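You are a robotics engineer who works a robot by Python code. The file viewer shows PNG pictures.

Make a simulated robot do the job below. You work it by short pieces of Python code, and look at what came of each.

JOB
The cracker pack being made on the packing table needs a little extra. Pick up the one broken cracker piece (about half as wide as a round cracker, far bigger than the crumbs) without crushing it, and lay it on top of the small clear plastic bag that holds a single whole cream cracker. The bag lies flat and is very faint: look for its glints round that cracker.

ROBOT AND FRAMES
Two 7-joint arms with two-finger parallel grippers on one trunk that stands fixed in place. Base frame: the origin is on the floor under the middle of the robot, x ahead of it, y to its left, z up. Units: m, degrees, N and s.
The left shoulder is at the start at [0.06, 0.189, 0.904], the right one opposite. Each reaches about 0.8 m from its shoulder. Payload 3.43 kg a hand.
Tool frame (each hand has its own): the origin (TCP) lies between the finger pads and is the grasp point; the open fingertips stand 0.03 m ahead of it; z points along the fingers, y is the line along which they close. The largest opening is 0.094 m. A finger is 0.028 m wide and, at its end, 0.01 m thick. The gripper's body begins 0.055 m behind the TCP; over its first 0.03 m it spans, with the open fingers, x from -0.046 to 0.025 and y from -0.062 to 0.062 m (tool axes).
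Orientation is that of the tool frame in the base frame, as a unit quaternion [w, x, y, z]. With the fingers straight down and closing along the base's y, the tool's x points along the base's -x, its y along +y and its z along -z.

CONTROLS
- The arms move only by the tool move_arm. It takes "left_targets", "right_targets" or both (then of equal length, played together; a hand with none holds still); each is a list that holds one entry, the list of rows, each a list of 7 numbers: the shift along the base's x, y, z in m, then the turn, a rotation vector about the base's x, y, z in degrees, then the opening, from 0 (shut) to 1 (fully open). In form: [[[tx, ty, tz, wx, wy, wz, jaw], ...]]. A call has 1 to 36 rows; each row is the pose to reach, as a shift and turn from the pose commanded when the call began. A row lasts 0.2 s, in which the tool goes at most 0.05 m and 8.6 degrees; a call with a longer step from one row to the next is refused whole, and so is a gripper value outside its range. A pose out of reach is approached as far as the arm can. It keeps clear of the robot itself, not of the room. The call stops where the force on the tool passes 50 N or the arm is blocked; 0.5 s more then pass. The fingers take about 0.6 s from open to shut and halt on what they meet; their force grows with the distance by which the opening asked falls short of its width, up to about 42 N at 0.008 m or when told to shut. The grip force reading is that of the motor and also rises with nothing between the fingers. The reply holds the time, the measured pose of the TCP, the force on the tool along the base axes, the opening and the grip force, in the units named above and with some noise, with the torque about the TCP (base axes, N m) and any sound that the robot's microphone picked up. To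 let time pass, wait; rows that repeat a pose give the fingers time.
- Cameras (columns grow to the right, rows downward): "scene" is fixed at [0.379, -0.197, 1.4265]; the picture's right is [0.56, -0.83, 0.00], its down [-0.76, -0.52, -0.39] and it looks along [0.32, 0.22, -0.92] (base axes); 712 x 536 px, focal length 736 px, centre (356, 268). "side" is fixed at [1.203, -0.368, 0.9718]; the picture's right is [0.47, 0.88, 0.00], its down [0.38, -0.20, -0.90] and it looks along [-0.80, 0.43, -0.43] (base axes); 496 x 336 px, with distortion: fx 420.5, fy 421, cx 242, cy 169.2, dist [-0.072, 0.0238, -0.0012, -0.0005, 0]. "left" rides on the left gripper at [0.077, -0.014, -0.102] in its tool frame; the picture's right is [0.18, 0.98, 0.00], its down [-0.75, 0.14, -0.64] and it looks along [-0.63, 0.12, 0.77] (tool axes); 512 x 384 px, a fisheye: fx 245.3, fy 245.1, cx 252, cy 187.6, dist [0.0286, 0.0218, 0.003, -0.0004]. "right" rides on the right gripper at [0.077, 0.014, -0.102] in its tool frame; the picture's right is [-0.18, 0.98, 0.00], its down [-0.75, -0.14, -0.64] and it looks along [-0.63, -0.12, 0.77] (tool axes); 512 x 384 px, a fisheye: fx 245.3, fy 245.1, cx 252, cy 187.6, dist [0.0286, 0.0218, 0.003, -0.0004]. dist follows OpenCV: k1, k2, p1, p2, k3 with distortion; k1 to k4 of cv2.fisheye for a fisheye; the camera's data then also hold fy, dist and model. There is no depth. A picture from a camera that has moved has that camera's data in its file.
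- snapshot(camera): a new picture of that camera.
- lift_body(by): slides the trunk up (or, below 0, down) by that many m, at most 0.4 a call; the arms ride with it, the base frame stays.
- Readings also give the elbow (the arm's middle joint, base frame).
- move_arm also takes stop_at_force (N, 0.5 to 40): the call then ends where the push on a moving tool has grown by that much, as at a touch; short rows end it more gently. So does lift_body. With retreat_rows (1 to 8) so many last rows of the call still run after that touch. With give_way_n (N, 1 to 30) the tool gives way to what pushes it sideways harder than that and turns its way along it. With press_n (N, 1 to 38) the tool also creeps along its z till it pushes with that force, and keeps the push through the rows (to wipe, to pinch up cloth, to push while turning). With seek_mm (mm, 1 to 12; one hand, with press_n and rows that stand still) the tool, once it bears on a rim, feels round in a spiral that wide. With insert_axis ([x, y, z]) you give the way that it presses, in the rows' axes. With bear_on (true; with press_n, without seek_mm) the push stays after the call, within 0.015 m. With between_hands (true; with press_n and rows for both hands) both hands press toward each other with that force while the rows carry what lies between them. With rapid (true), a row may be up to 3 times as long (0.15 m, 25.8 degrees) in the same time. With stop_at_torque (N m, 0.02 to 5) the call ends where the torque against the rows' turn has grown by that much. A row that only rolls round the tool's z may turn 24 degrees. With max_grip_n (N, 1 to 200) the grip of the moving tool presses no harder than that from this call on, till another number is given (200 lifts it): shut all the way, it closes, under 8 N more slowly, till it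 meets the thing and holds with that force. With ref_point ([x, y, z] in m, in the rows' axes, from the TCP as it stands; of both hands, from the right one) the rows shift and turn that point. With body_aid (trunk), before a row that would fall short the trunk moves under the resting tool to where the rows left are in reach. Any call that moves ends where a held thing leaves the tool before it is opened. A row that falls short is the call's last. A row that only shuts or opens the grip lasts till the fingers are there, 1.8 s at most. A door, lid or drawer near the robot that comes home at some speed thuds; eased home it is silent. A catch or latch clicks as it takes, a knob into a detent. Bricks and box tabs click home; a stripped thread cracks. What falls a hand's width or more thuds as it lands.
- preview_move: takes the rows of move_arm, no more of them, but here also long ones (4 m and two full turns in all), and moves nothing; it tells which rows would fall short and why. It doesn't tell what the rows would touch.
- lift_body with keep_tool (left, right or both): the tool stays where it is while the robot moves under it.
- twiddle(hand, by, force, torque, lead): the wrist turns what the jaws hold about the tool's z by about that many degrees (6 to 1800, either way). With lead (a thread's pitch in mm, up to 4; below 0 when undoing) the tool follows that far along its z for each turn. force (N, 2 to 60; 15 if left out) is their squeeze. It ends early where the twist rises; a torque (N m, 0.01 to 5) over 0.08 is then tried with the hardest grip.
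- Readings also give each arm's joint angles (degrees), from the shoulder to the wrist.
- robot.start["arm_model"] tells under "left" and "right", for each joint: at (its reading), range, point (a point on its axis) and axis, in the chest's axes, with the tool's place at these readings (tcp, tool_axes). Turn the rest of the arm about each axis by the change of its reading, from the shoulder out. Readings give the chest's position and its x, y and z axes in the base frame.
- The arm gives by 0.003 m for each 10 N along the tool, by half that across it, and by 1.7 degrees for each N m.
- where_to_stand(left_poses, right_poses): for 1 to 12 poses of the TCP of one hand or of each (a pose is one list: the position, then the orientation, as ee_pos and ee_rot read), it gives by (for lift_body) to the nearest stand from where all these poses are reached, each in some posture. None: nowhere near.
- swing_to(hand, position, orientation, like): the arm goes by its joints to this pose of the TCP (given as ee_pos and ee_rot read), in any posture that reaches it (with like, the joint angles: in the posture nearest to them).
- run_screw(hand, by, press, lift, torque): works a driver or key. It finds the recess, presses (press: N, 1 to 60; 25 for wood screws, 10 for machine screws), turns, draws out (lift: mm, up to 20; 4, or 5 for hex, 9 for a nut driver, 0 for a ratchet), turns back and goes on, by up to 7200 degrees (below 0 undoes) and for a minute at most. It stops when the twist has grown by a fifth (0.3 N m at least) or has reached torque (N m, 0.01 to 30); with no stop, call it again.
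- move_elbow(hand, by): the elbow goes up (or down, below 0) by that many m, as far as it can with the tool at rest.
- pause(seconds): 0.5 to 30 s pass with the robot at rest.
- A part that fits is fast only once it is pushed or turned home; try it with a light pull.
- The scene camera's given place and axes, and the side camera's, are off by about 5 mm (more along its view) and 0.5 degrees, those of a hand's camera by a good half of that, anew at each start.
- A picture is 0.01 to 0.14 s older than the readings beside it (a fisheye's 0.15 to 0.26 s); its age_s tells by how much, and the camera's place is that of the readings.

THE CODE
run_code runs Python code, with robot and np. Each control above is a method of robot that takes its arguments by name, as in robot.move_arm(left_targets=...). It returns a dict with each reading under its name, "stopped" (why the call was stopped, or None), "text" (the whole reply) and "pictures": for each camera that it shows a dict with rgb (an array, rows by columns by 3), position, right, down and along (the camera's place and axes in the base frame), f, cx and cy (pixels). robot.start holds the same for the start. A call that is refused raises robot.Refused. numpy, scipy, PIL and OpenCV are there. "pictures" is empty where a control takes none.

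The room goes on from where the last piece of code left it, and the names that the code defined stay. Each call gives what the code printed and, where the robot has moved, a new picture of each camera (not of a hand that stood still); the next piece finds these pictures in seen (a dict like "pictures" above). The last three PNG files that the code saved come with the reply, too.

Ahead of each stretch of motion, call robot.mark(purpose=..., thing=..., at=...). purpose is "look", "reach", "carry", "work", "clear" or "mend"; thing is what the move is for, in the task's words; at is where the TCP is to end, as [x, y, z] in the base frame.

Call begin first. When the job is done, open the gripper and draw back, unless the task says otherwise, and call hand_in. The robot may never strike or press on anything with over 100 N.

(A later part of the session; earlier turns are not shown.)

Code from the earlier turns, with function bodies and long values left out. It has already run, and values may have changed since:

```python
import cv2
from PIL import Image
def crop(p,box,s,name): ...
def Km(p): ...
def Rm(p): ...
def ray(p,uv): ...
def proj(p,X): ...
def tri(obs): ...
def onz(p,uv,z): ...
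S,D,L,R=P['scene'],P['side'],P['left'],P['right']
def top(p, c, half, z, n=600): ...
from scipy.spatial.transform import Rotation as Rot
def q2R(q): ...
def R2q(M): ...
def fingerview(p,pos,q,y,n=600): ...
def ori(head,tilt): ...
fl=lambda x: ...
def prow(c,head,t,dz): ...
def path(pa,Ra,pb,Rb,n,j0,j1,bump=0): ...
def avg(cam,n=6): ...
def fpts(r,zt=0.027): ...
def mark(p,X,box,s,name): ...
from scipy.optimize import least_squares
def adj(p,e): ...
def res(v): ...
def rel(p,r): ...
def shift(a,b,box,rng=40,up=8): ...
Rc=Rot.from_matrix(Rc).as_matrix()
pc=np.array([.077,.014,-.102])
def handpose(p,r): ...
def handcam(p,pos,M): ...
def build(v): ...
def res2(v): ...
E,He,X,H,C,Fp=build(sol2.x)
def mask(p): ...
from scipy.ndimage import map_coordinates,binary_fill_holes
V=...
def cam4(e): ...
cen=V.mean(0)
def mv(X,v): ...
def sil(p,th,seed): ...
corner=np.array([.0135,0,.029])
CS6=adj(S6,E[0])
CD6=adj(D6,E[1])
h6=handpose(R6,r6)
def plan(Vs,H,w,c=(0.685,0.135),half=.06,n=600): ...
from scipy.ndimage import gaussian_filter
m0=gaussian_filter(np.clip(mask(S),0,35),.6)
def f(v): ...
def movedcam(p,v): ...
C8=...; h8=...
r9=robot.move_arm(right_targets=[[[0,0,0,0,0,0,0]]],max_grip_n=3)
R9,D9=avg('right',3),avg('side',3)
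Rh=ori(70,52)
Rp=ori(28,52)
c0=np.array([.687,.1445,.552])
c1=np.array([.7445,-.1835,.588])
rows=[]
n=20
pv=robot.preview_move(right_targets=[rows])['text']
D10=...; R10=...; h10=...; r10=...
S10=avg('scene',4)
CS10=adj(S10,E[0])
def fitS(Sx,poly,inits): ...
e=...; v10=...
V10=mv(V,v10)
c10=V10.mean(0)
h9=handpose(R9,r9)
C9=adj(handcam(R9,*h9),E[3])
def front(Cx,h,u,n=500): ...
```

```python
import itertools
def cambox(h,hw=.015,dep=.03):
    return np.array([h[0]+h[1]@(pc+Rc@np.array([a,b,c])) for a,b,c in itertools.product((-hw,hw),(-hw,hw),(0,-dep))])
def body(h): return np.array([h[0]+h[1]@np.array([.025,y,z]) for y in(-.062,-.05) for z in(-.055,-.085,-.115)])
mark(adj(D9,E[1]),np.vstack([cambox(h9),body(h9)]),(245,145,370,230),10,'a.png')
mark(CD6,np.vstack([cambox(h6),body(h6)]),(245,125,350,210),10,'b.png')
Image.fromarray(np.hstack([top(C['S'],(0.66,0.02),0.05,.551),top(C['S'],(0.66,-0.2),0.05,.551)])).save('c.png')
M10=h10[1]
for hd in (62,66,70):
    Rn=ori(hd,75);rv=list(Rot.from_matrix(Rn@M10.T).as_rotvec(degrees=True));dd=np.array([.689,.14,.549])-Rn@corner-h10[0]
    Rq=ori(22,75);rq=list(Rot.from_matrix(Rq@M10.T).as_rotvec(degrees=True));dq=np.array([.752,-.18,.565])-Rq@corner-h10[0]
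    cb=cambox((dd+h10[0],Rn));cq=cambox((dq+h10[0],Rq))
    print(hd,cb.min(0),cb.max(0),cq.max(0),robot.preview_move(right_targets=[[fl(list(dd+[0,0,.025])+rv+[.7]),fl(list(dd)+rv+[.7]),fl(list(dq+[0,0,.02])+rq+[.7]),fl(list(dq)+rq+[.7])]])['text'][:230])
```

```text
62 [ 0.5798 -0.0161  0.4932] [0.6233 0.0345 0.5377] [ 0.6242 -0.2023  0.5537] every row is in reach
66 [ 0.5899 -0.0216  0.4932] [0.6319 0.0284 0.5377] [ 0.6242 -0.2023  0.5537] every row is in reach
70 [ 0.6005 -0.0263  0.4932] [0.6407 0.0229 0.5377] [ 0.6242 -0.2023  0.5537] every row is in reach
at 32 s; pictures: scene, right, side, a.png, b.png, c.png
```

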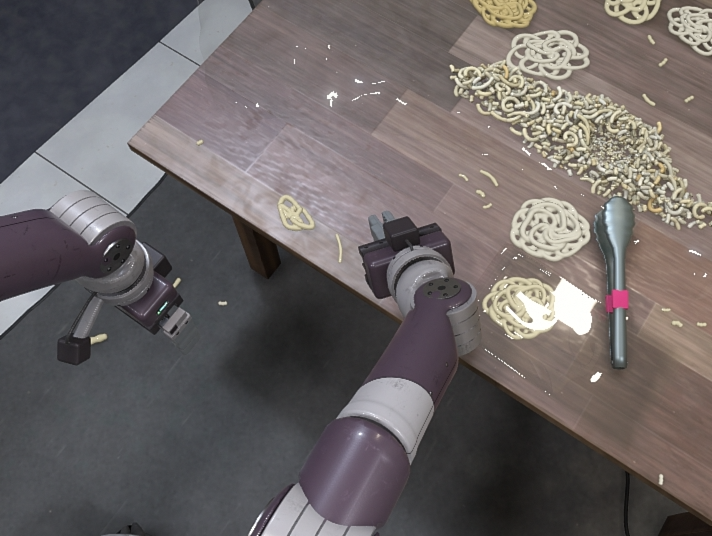

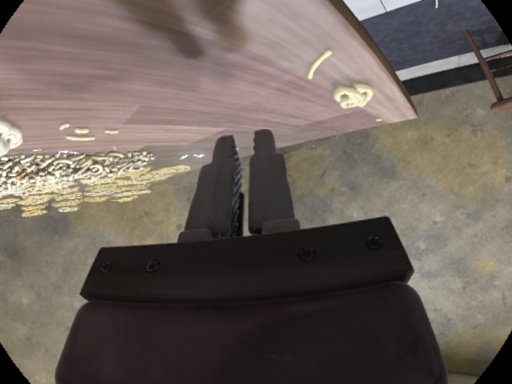

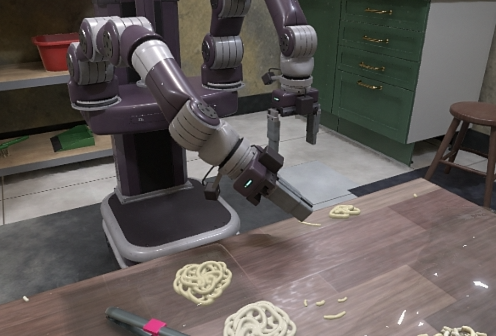

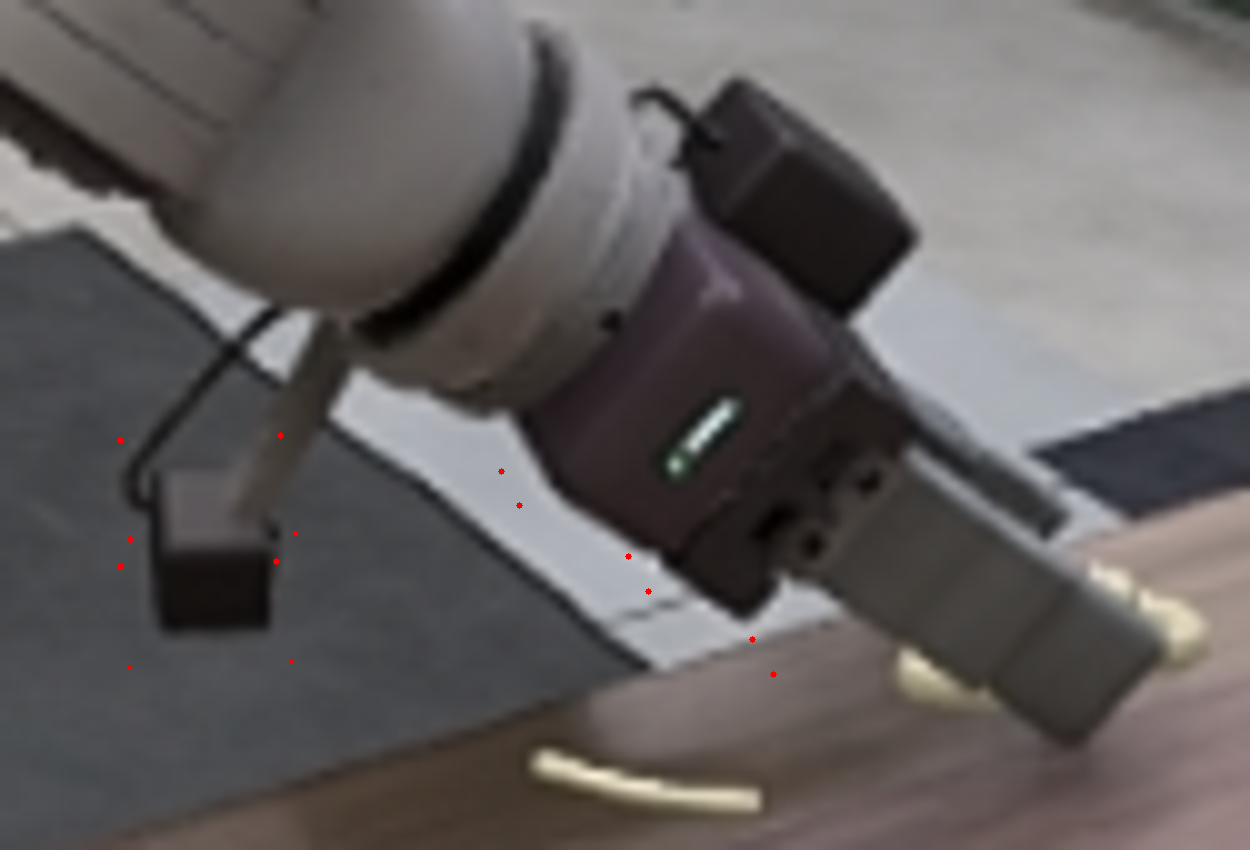

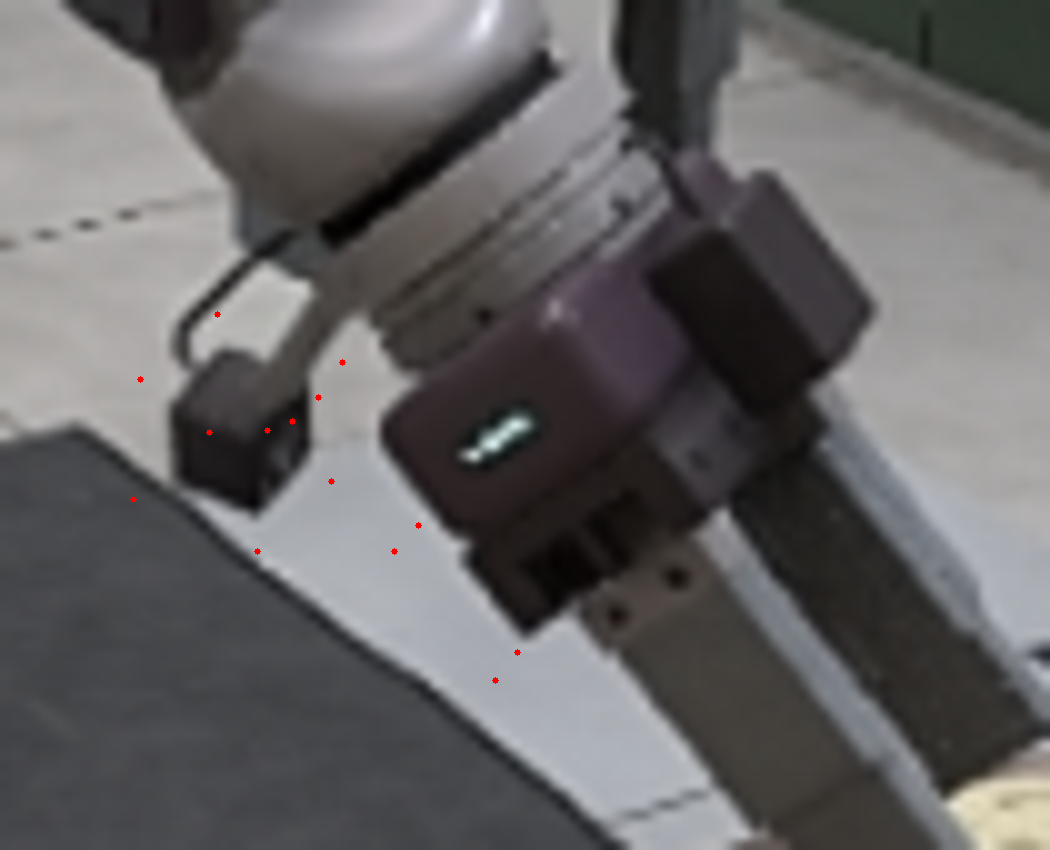

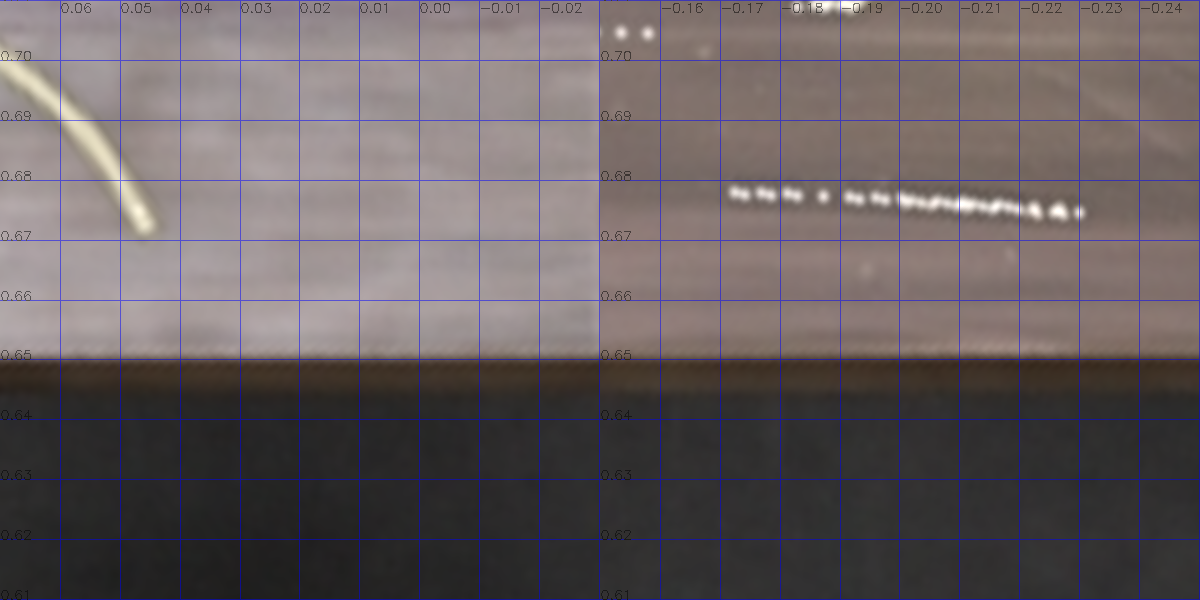

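```python
Rg4=ori(68,77);tg=np.array([.6912,.1407,.5510]);hov=tg+[0,0,.016]
robot.mark(purpose='mend',thing='broken cracker piece',at=fl(tg-Rg4@corner))
ca=h10[0]+M10@corner;rv=Rot.from_matrix(Rg4@M10.T).as_rotvec(degrees=True);rows=[];n=11;bad=False
for i in range(1,n+1):
    s=i/n;s=s*s*(3-2*s);c=ca+(hov-ca)*[s,s,s**3];Ms=Rot.from_rotvec(rv*s,degrees=True).as_matrix()@M10
    cb=cambox((c-Ms@corner,Ms));bad|=(cb[:,2].min()<.56 and cb[:,0].max()>.643)
    rows.append(fl(list(c-Ms@corner-h10[0])+list(rv*s)+[.68]))
last=list(rows[-1]);last[2]-=.02
pv=robot.preview_move(right_targets=[rows+[last]])['text'];print(pv,bad)
if 'every row' in pv and not bad:
    r11=robot.move_arm(right_targets=[rows]);print(r11['stopped'],{k:v for k,v in r11.items() if k.startswith('right')})
    R11,D11,S11=avg('right',3),avg('side',3),avg('scene',3)
    h11=handpose(R11,r11);print('corner',h11[0]+h11[1]@corner,h11[1])
    def fp(h,w): return np.array([h[0]+h[1]@np.array([x,y,.029]) for y in(-w-.008,-w,w,w+.008) for x in(.0135,-.0135)])
    mark(adj(S11,E[0]),fp(h11,.0326),(245,170,355,260),10,'a.png')
    mark(adj(D11,E[1]),fp(h11,.0326),(255,160,380,245),10,'b.png')
```

```text
every row is in reach False
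None {'right_ee_pos': [0.6825, 0.1156, 0.5889], 'right_ee_rot': [0.516, -0.437, 0.648, 0.35], 'right_force': [-0.5, -0.4, -0.6], 'right_ft_torque': [0.03, -0.02, -0.01], 'right_gripper_width': 0.0642, 'right_grasp_force': 0.1, 'right_joint angles': [-12.3, 78.1, 16.9, 26.7, 97.1, 54.1, -119.9], 'right_elbow': [0.3655, -0.1234, 0.7449], "right joints allow a turn about the tool's z of": [290.0, -60.0]}
corner [0.6918 0.141  0.5691] [[-0.0852 -0.9276  0.3637]
 [-0.2055  0.3736  0.9045]
 [-0.9749  0.0023 -0.2225]]
at 35 s; pictures: scene, right, side, a.png, b.png
```

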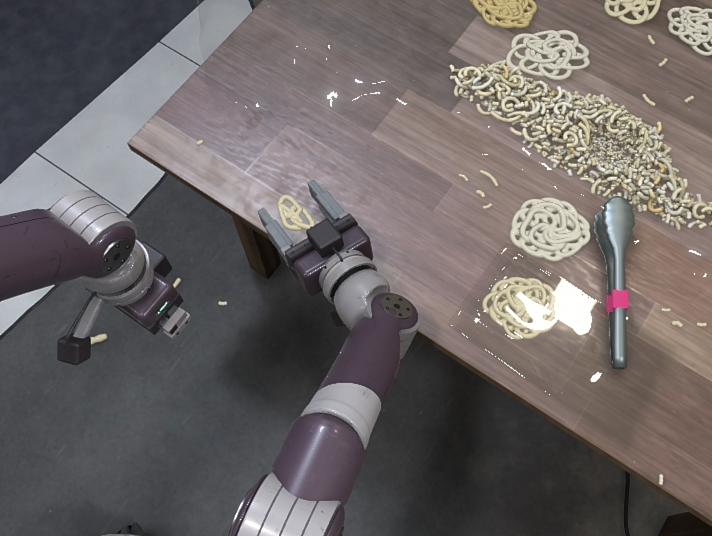

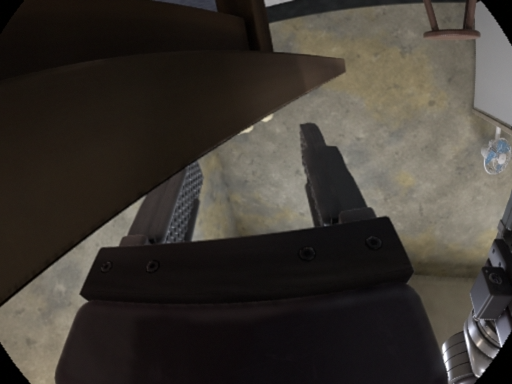

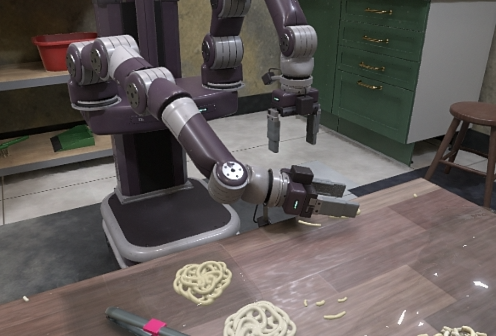

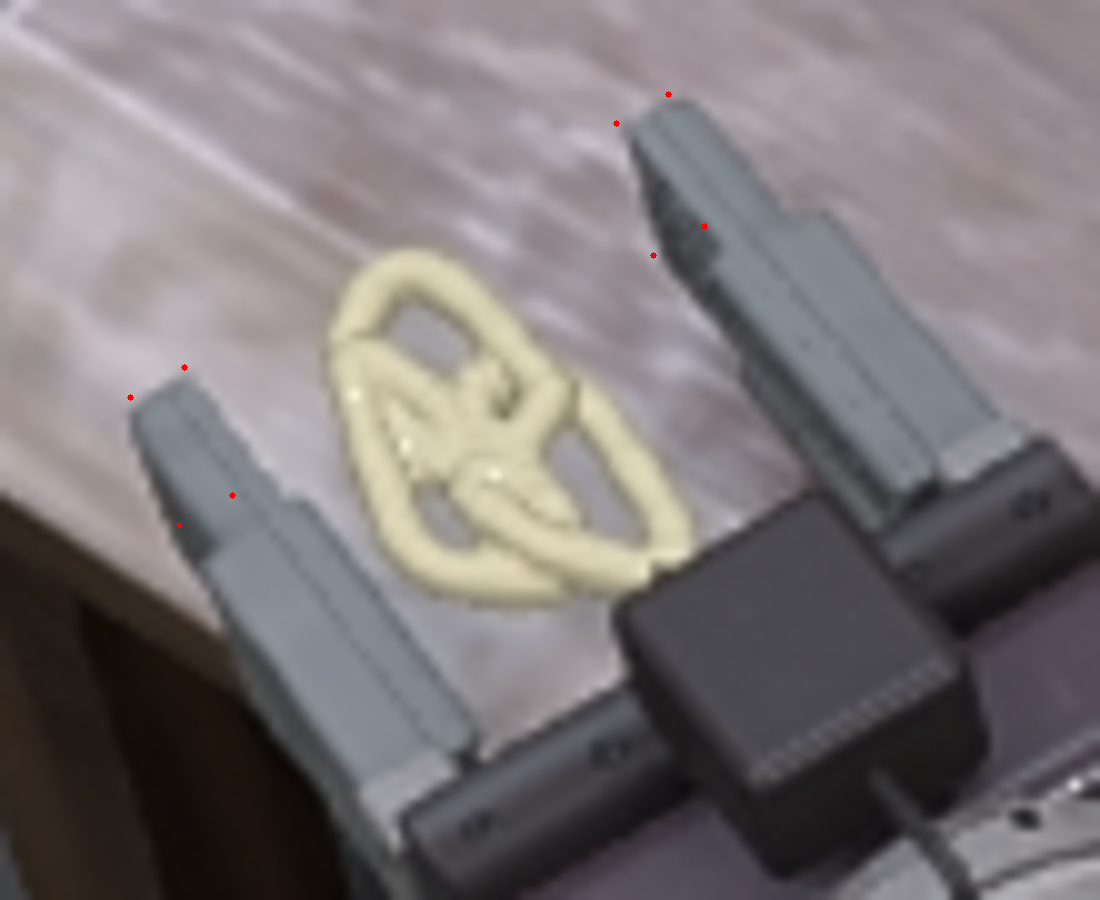

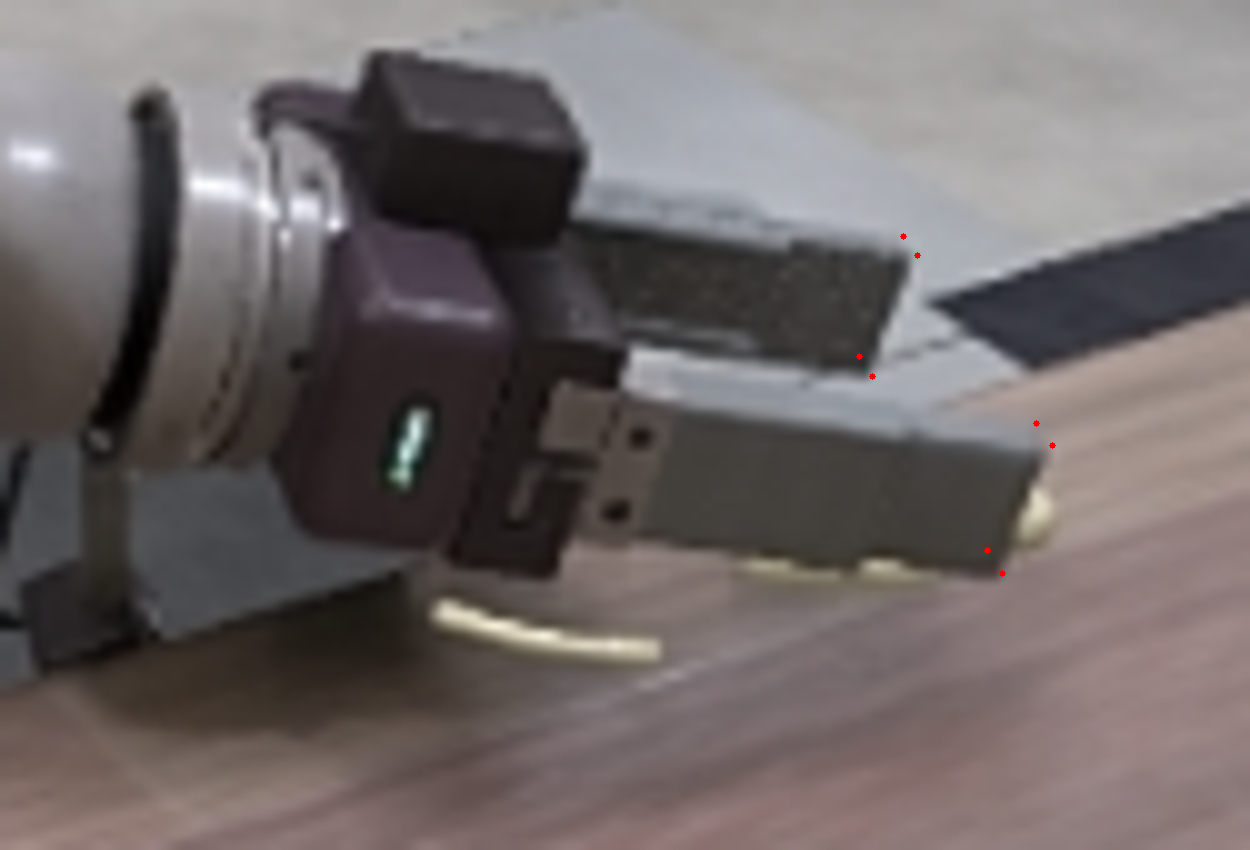

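```python
robot.mark(purpose='reach',thing='broken cracker piece',at=fl(tg-Rg4@corner))
zs=[.004,.008,.0115,.014,.0155,.0163]+list(np.arange(.0168,.0225,.0005))
rows=[fl([0,.0008*min(1,z/.014),-z,0,0,0,.68]) for z in zs]
r12=robot.move_arm(right_targets=[rows+[[0,0,.0006,0,0,0,.68]]],stop_at_force=2,retreat_rows=1) if False else robot.move_arm(right_targets=[rows],stop_at_force=2)
print(r12['stopped'],r12['text'][r12['text'].find('right_ee_pos'):])
R12,D12,S12=avg('right',1),avg('side',3),avg('scene',3)
h12=handpose(R12,r12);print('corner',h12[0]+h12[1]@corner,h12[1])
mark(adj(S12,E[0]),fp(h12,.0326),(245,170,355,260),10,'a.png')
mark(adj(D12,E[1]),fp(h12,.0326),(255,160,380,245),10,'b.png')
```

```text
stopped in row 10 (right hand): the force on the tool changed by as much as was asked; the commanded pose now lies on the row's line, as far along as the tool got right_ee_pos: [0.6829, 0.1157, 0.5708]
right_ee_rot: [0.516, -0.436, 0.649, 0.349]
right_force: [-0.3, -0.7, 0.3]
right_ft_torque: [-0.01, 0.0, 0.0]
right_gripper_width: 0.0642
right_grasp_force: 0.0
right_joint angles: [-12.4, 82.5, 14.8, 24.2, 97.1, 54.0, -119.8]
right_elbow: [0.3613, -0.1213, 0.7254]
right joints allow a turn about the tool's z of: [290.0, -60.0]
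trunk travel left (down, up): [-0.333, 0.657]
chest position: [0.0008, 0.0006, 0.7618]
chest axes: [[1.0, 0.0, -0.0012], [0.0, 1.0, -0.0002], [0.0012, 0.0002, 1.0]]
stopped in row 10 (right hand): the force on the tool changed by as much as was asked; the commanded pose now lies on the row's line, as far along as the tool got
corner [0.6925 0.1403 0.5515] [[-0.0851 -0.9265  0.3665]
 [-0.2055  0.3763  0.9034]
 [-0.9749  0.0016 -0.2224]]
at 37 s; pictures: scene, right, side, a.png, b.png
```

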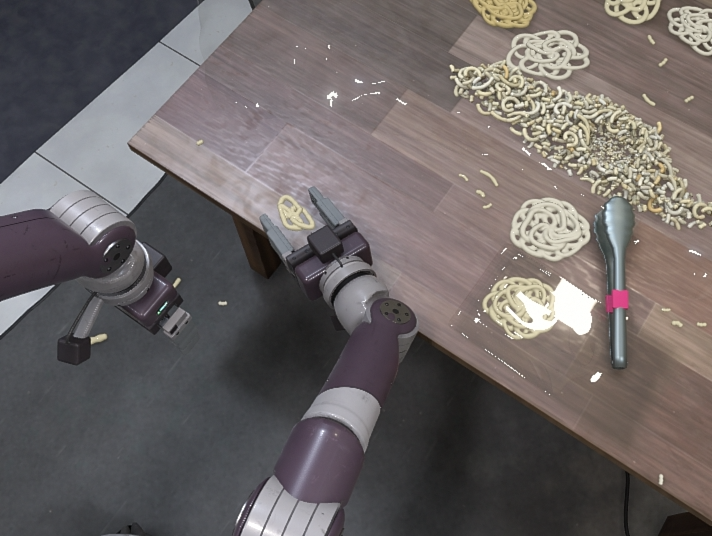

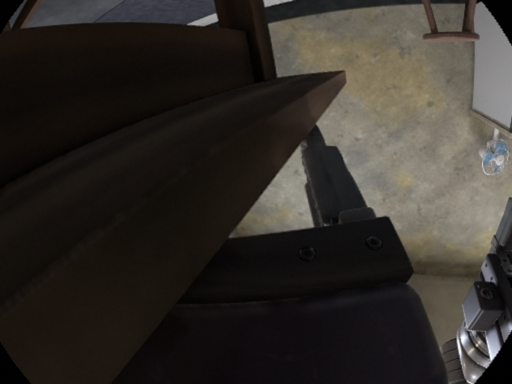

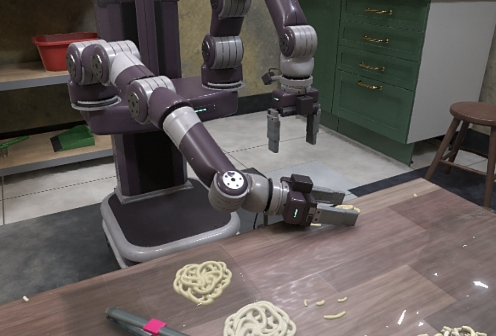

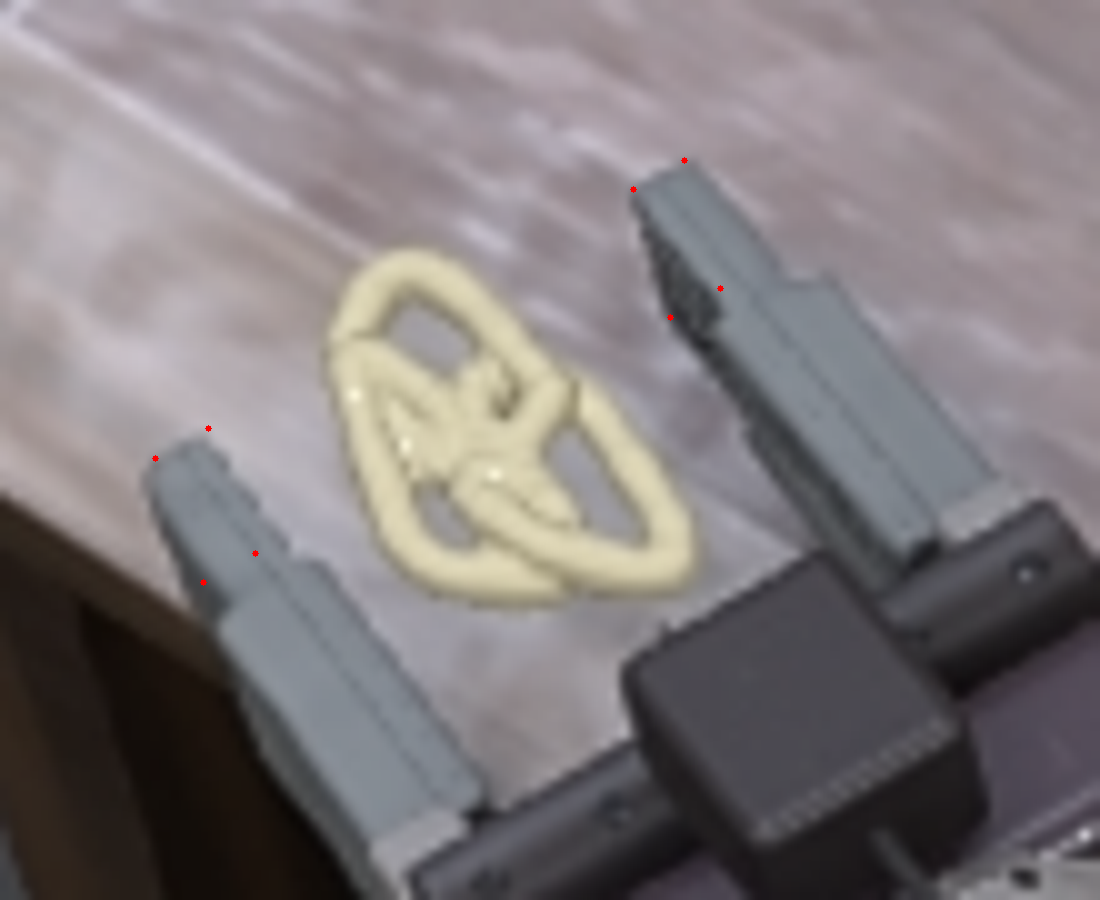

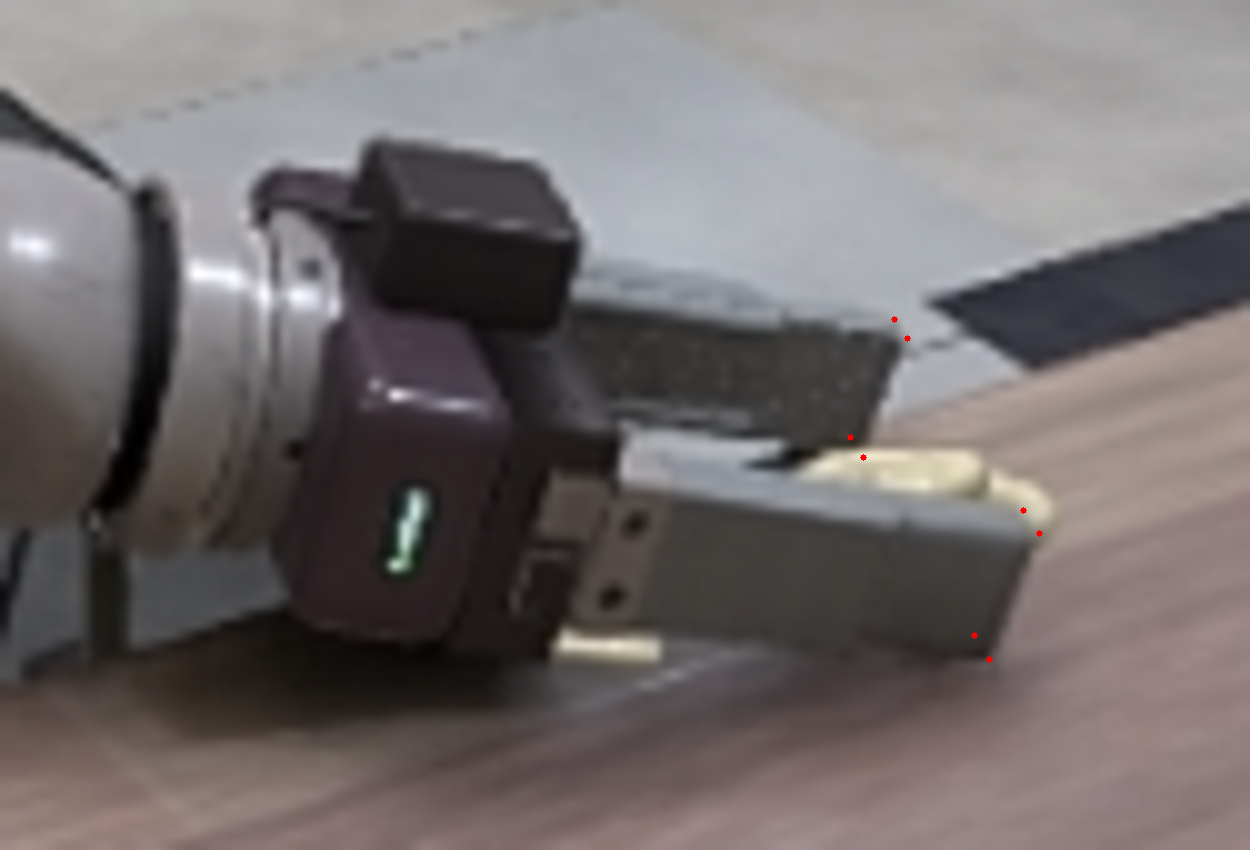

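```python
robot.mark(purpose='reach',thing='broken cracker piece',at=fl(h12[0]))
r13=robot.move_arm(right_targets=[[[0,0,0,0,0,0,0]]],max_grip_n=2)
brief=lambda r:print(r['time_s'],r['stopped'],r['right_ee_pos'],r['right_force'],r.get('right_mean force'),r['right_gripper_width'],r['right_grasp_force'])
brief(r13)
S13,D13=avg('scene',1),avg('side',1)
if r13['right_gripper_width']>.03 and r13['right_grasp_force']>1:
    robot.mark(purpose='carry',thing='broken cracker piece',at=fl(h12[0]+[0,0,.008]))
    r14=robot.move_arm(right_targets=[[[0,0,z,0,0,0,0] for z in(.002,.005,.008)]],max_grip_n=2);brief(r14)
S14,D14=avg('scene',1),avg('side',1)
def cr(p,box,s):
    im=Image.fromarray(np.asarray(p['rgb']).astype(np.uint8)).crop(box);return np.array(im.resize((im.width*s,im.height*s),Image.BICUBIC))
Image.fromarray(np.hstack([cr(p,(260,180,330,250),8) for p in(S13,S14)])).save('a.png',compress_level=1)
Image.fromarray(np.hstack([cr(p,(305,180,375,235),8) for p in(D13,D14)])).save('b.png',compress_level=1)
```

```text
39.6 None [0.6827, 0.1158, 0.5713] [0.6, 1.0, 2.3] [0.52, -0.08, 1.75] 0.0392 6.8
40.5 None [0.6808, 0.1175, 0.5763] [-0.6, 0.8, -0.6] None 0.0395 4.9
at 41 s; pictures: scene, right, side, a.png, b.png
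```

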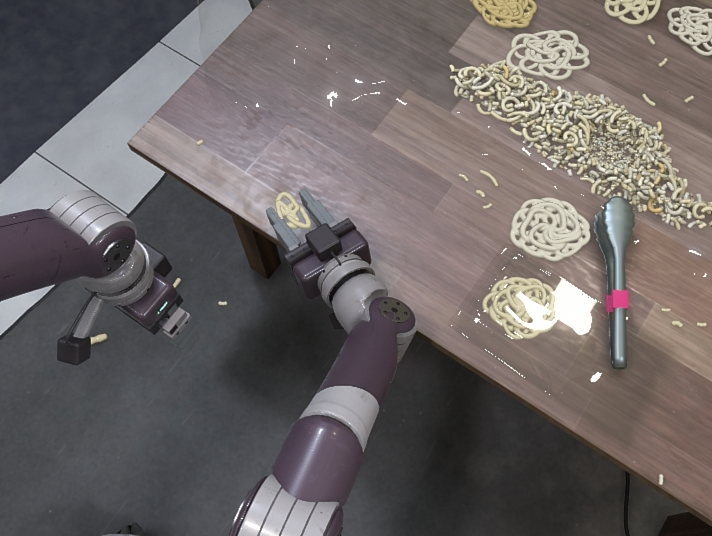

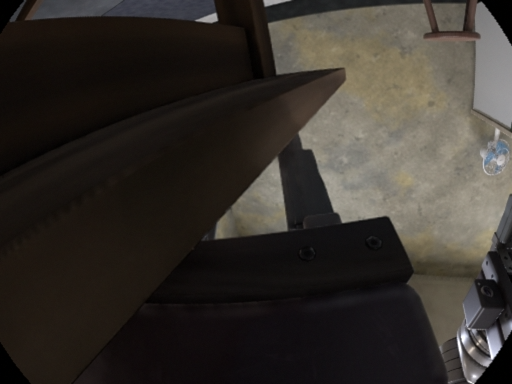

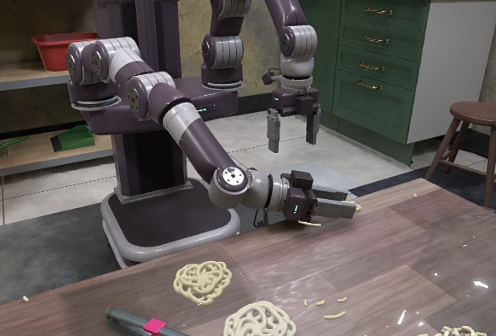

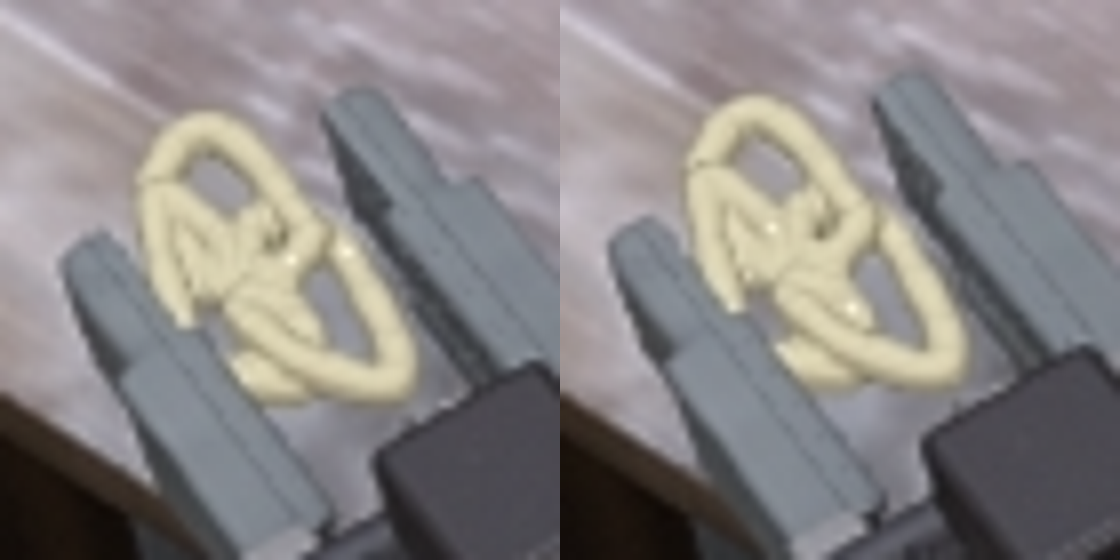

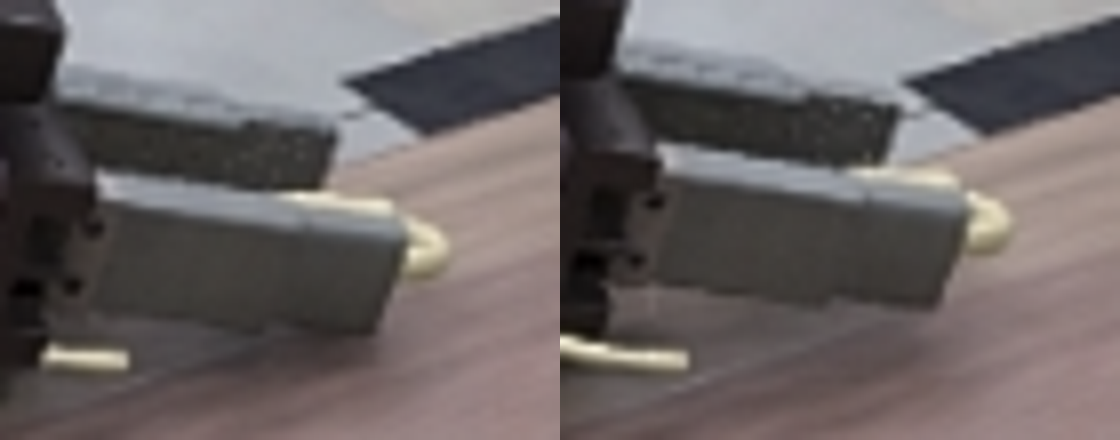

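```python
Rh=ori(68,77);Rp=ori(25,77);c0=np.array([.691,.1415,.5575]);c1=np.array([.7546,-.179,.584])
robot.mark(purpose='carry',thing='broken cracker piece',at=fl(c1-[0,0,.013]-Rp@corner))
rows=[];n=17;mx=0
for i in range(1,n+1):
    s=i/n;s=s*s*(3-2*s);a=min(1,i/9);z=(c1-c0)[2]*a*a*(3-2*a)
    Ms=ori(68-43*s,77);dd=np.array([(c1-c0)[0]*s,(c1-c0)[1]*s,z]);mx=max(mx,cambox((c0+dd-Ms@corner,Ms))[:,0].max())
    rows.append(fl(list(dd+Rh@corner-Ms@corner)+[0,0,-43*s,0]))
pv=robot.preview_move(right_targets=[rows])['text'];print(pv,mx)
if 'every row' in pv and mx<.643:
    r15=robot.move_arm(right_targets=[rows],max_grip_n=2);brief(r15)
    S15,D15,R15=avg('scene',1),avg('side',1),avg('right',1)
    h15=handpose(R15,r15);print('corner',h15[0]+h15[1]@corner)
    Image.fromarray(cr(S15,(450,235,600,385),6)).save('a.png',compress_level=1)
    Image.fromarray(cr(D15,(145,220,260,320),8)).save('b.png',compress_level=1)
    Image.fromarray(cr(R15,(150,80,350,200),5)).save('c.png',compress_level=1)
```

```text
every row is in reach 0.6385754927094053
44.4 None [0.7318, -0.1911, 0.6033] [0.4, -0.2, -0.2] None 0.0395 4.7
corner [ 0.7549 -0.1799  0.5838]
at 44 s; pictures: scene, right, side, a.png, b.png, c.png
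```

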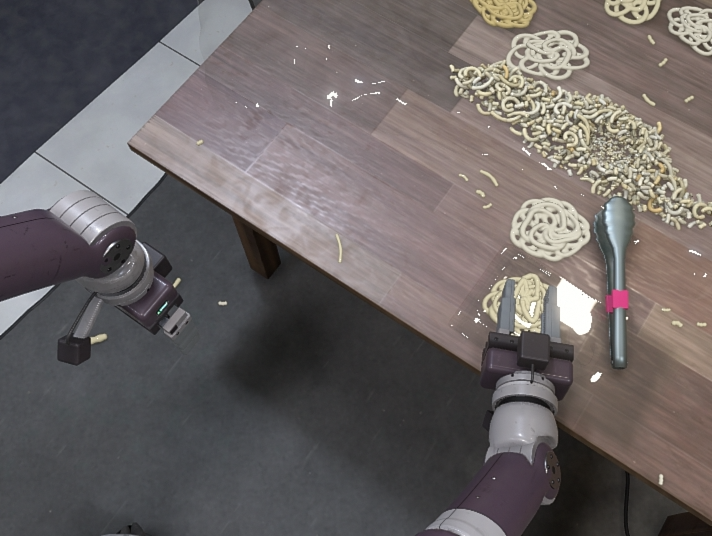

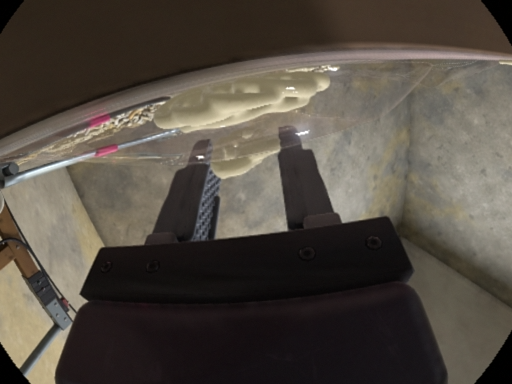

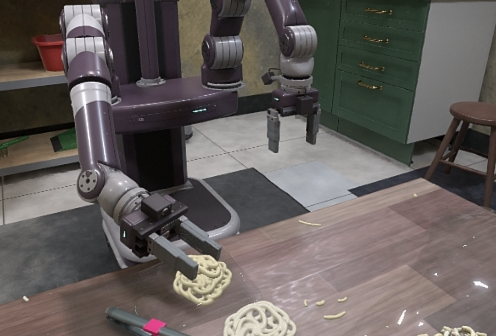

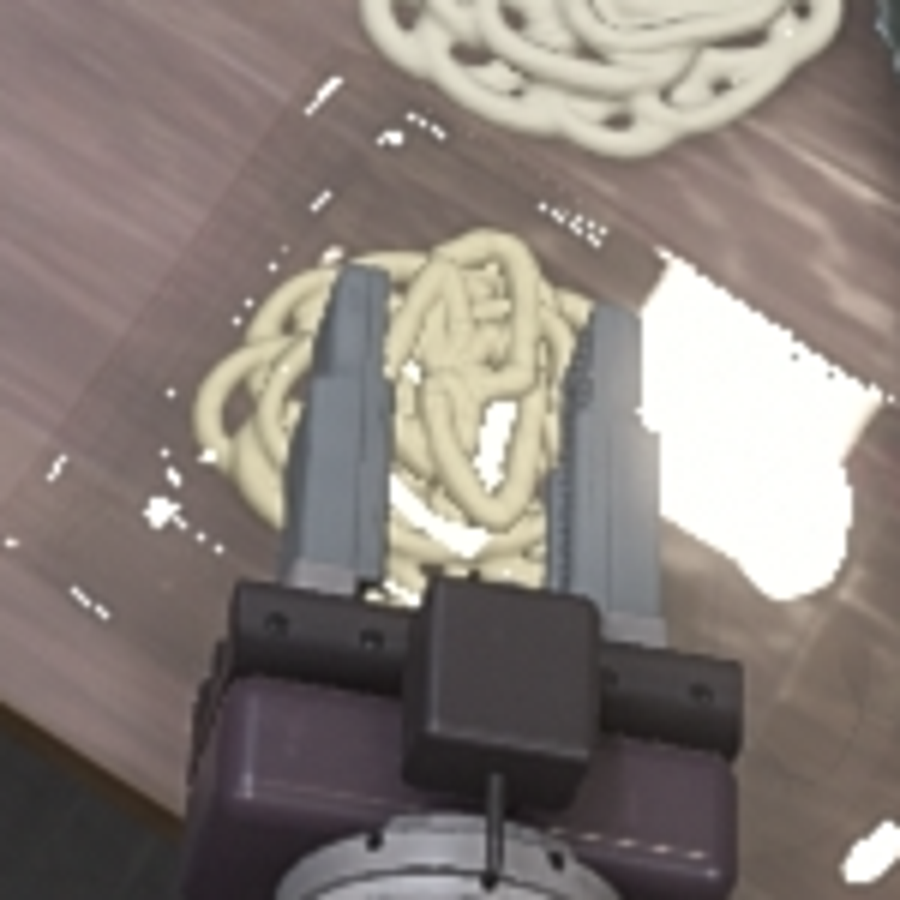

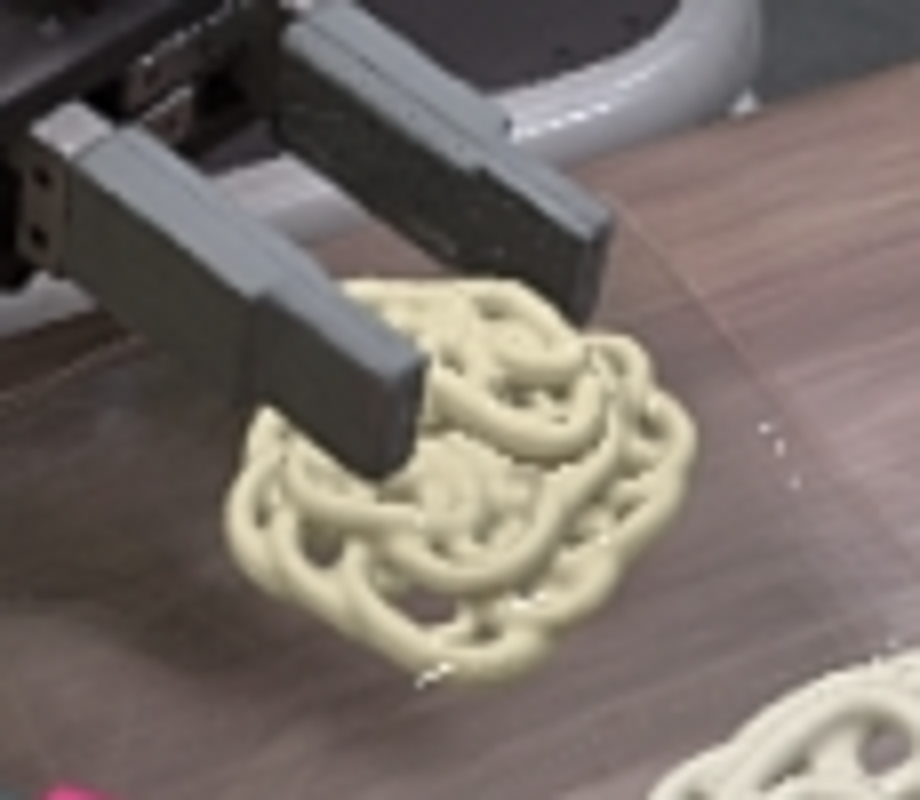

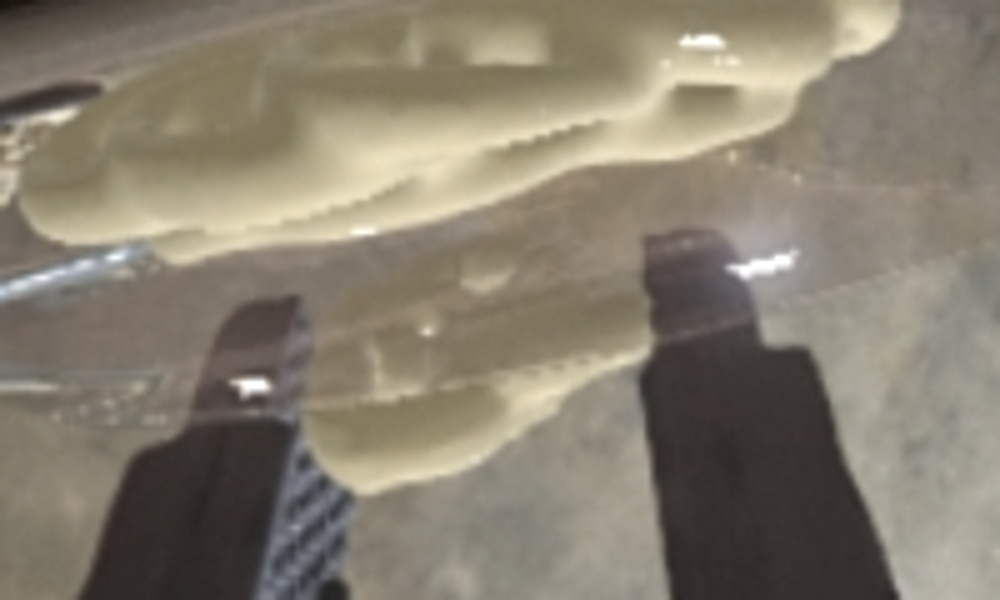

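```python
robot.mark(purpose='carry',thing='broken cracker piece',at=fl(h15[0]-[0,0,.011]))
zs=[.002,.004,.0055]+list(np.arange(.0065,.0185,.0006))
r16=robot.move_arm(right_targets=[[fl([0,0,-z,0,0,0,0]) for z in zs]],stop_at_force=1.5,max_grip_n=2);brief(r16)
S16,D16,R16=avg('scene',1),avg('side',1),avg('right',1)
h16=handpose(R16,r16);print('corner',h16[0]+h16[1]@corner,r16['text'][-300:])
Image.fromarray(cr(S16,(450,235,600,385),6)).save('a.png',compress_level=1)
Image.fromarray(cr(D16,(145,220,260,320),8)).save('b.png',compress_level=1)
```

```text
48.1 stopped in row 16 (right hand): the force on the tool changed by as much as was asked; the commanded pose now lies on the row's line, as far along as the tool got [0.7308, -0.1907, 0.5936] [-0.5, 0.5, 0.4] None 0.0395 4.4
corner [ 0.7541 -0.1791  0.5738] ): [-0.333, 0.657]
chest position: [0.0007, 0.0004, 0.7618]
chest axes: [[1.0, 0.0, -0.0011], [0.0, 1.0, 0.0001], [0.0011, -0.0001, 1.0]]
stopped in row 16 (right hand): the force on the tool changed by as much as was asked; the commanded pose now lies on the row's line, as far along as the tool got
at 48 s; pictures: scene, right, side, a.png, b.png
```

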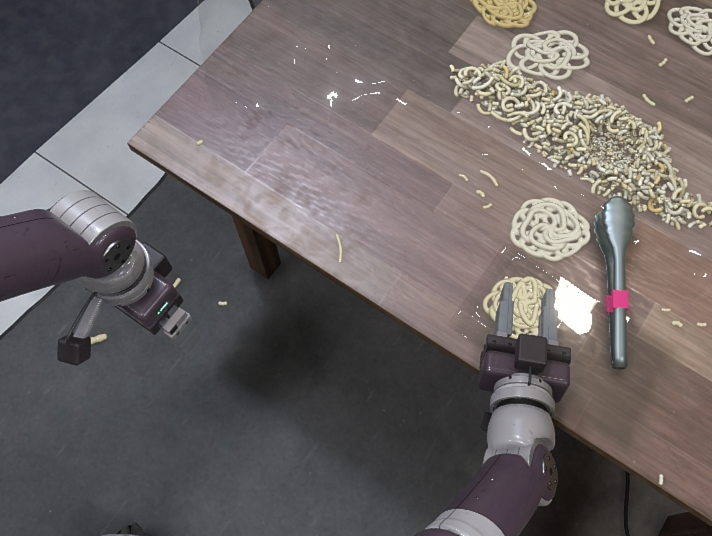

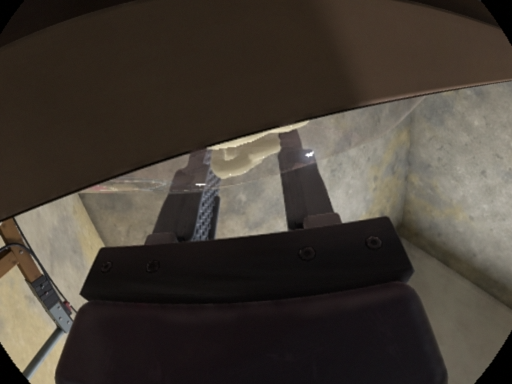

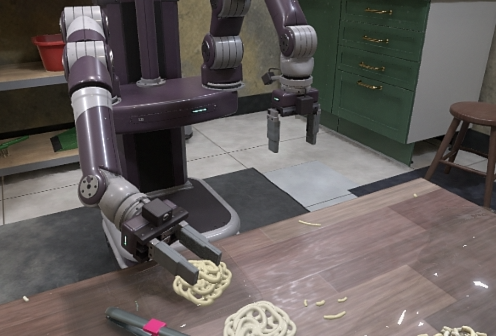

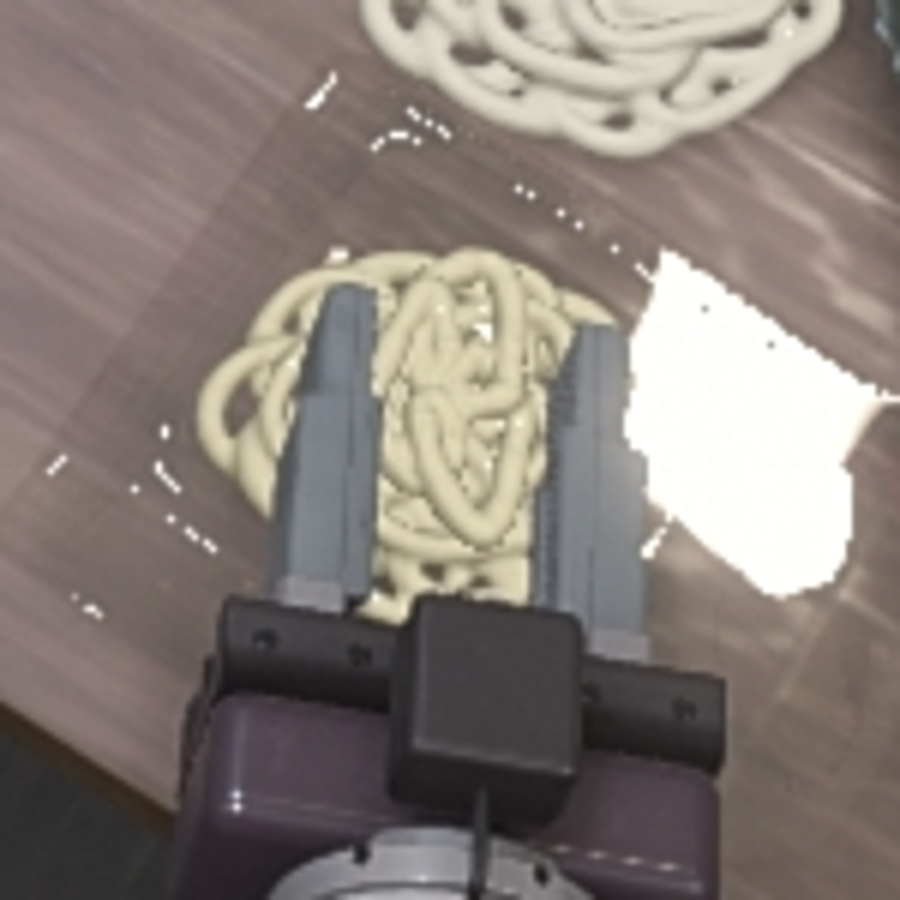

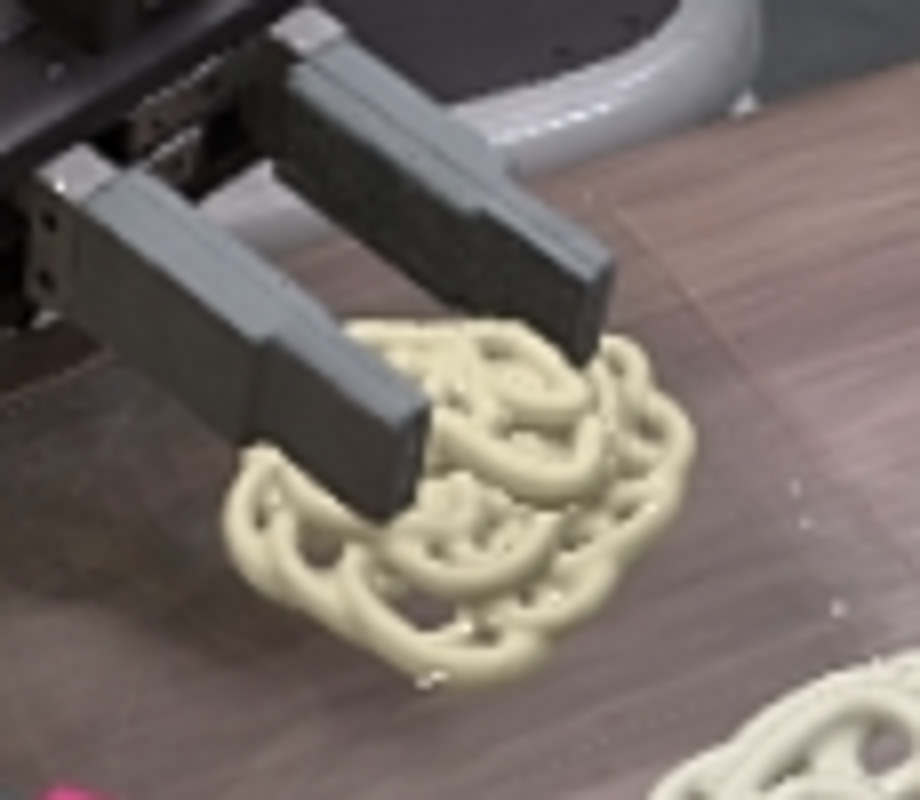

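```python
dd=np.array([-.11,-.035,.11])
robot.mark(purpose='clear',thing='broken cracker piece',at=fl(h16[0]+dd))
r17=robot.move_arm(right_targets=[[[0,0,z,0,0,0,j] for z,j in((0,.47),(.0005,.55),(.001,.64),(.002,.70))]]);brief(r17)
if r17['right_gripper_width']>.058:
    rows=[]
    for i in range(1,11):
        s=i/10;s=s*s*(3-2*s);rows.append(fl([dd[0]*s**1.8,dd[1]*s**1.8,dd[2]*s,0,0,0,.7+.3*s]))
    r18=robot.move_arm(right_targets=[rows]);brief(r18)
S18,D18,R18=avg('scene',2),avg('side',2),avg('right',1)
Image.fromarray(np.hstack([cr(p,(440,190,650,400),3) for p in(S,S18)])).save('a.png')
Image.fromarray(np.hstack([cr(p,(145,225,260,325),6) for p in(D,D18)])).save('b.png')
Image.fromarray(cr(R18,(140,0,380,120),5)).save('c.png')
```

```text
54.0 None [0.7312, -0.1893, 0.5942] [0.2, -0.4, 0.2] None 0.0656 0.1
56.5 None [0.6212, -0.226, 0.7059] [-0.2, -0.3, -0.2] None 0.0938 0.1
at 56 s; pictures: scene, right, side, a.png, b.png, c.png
```

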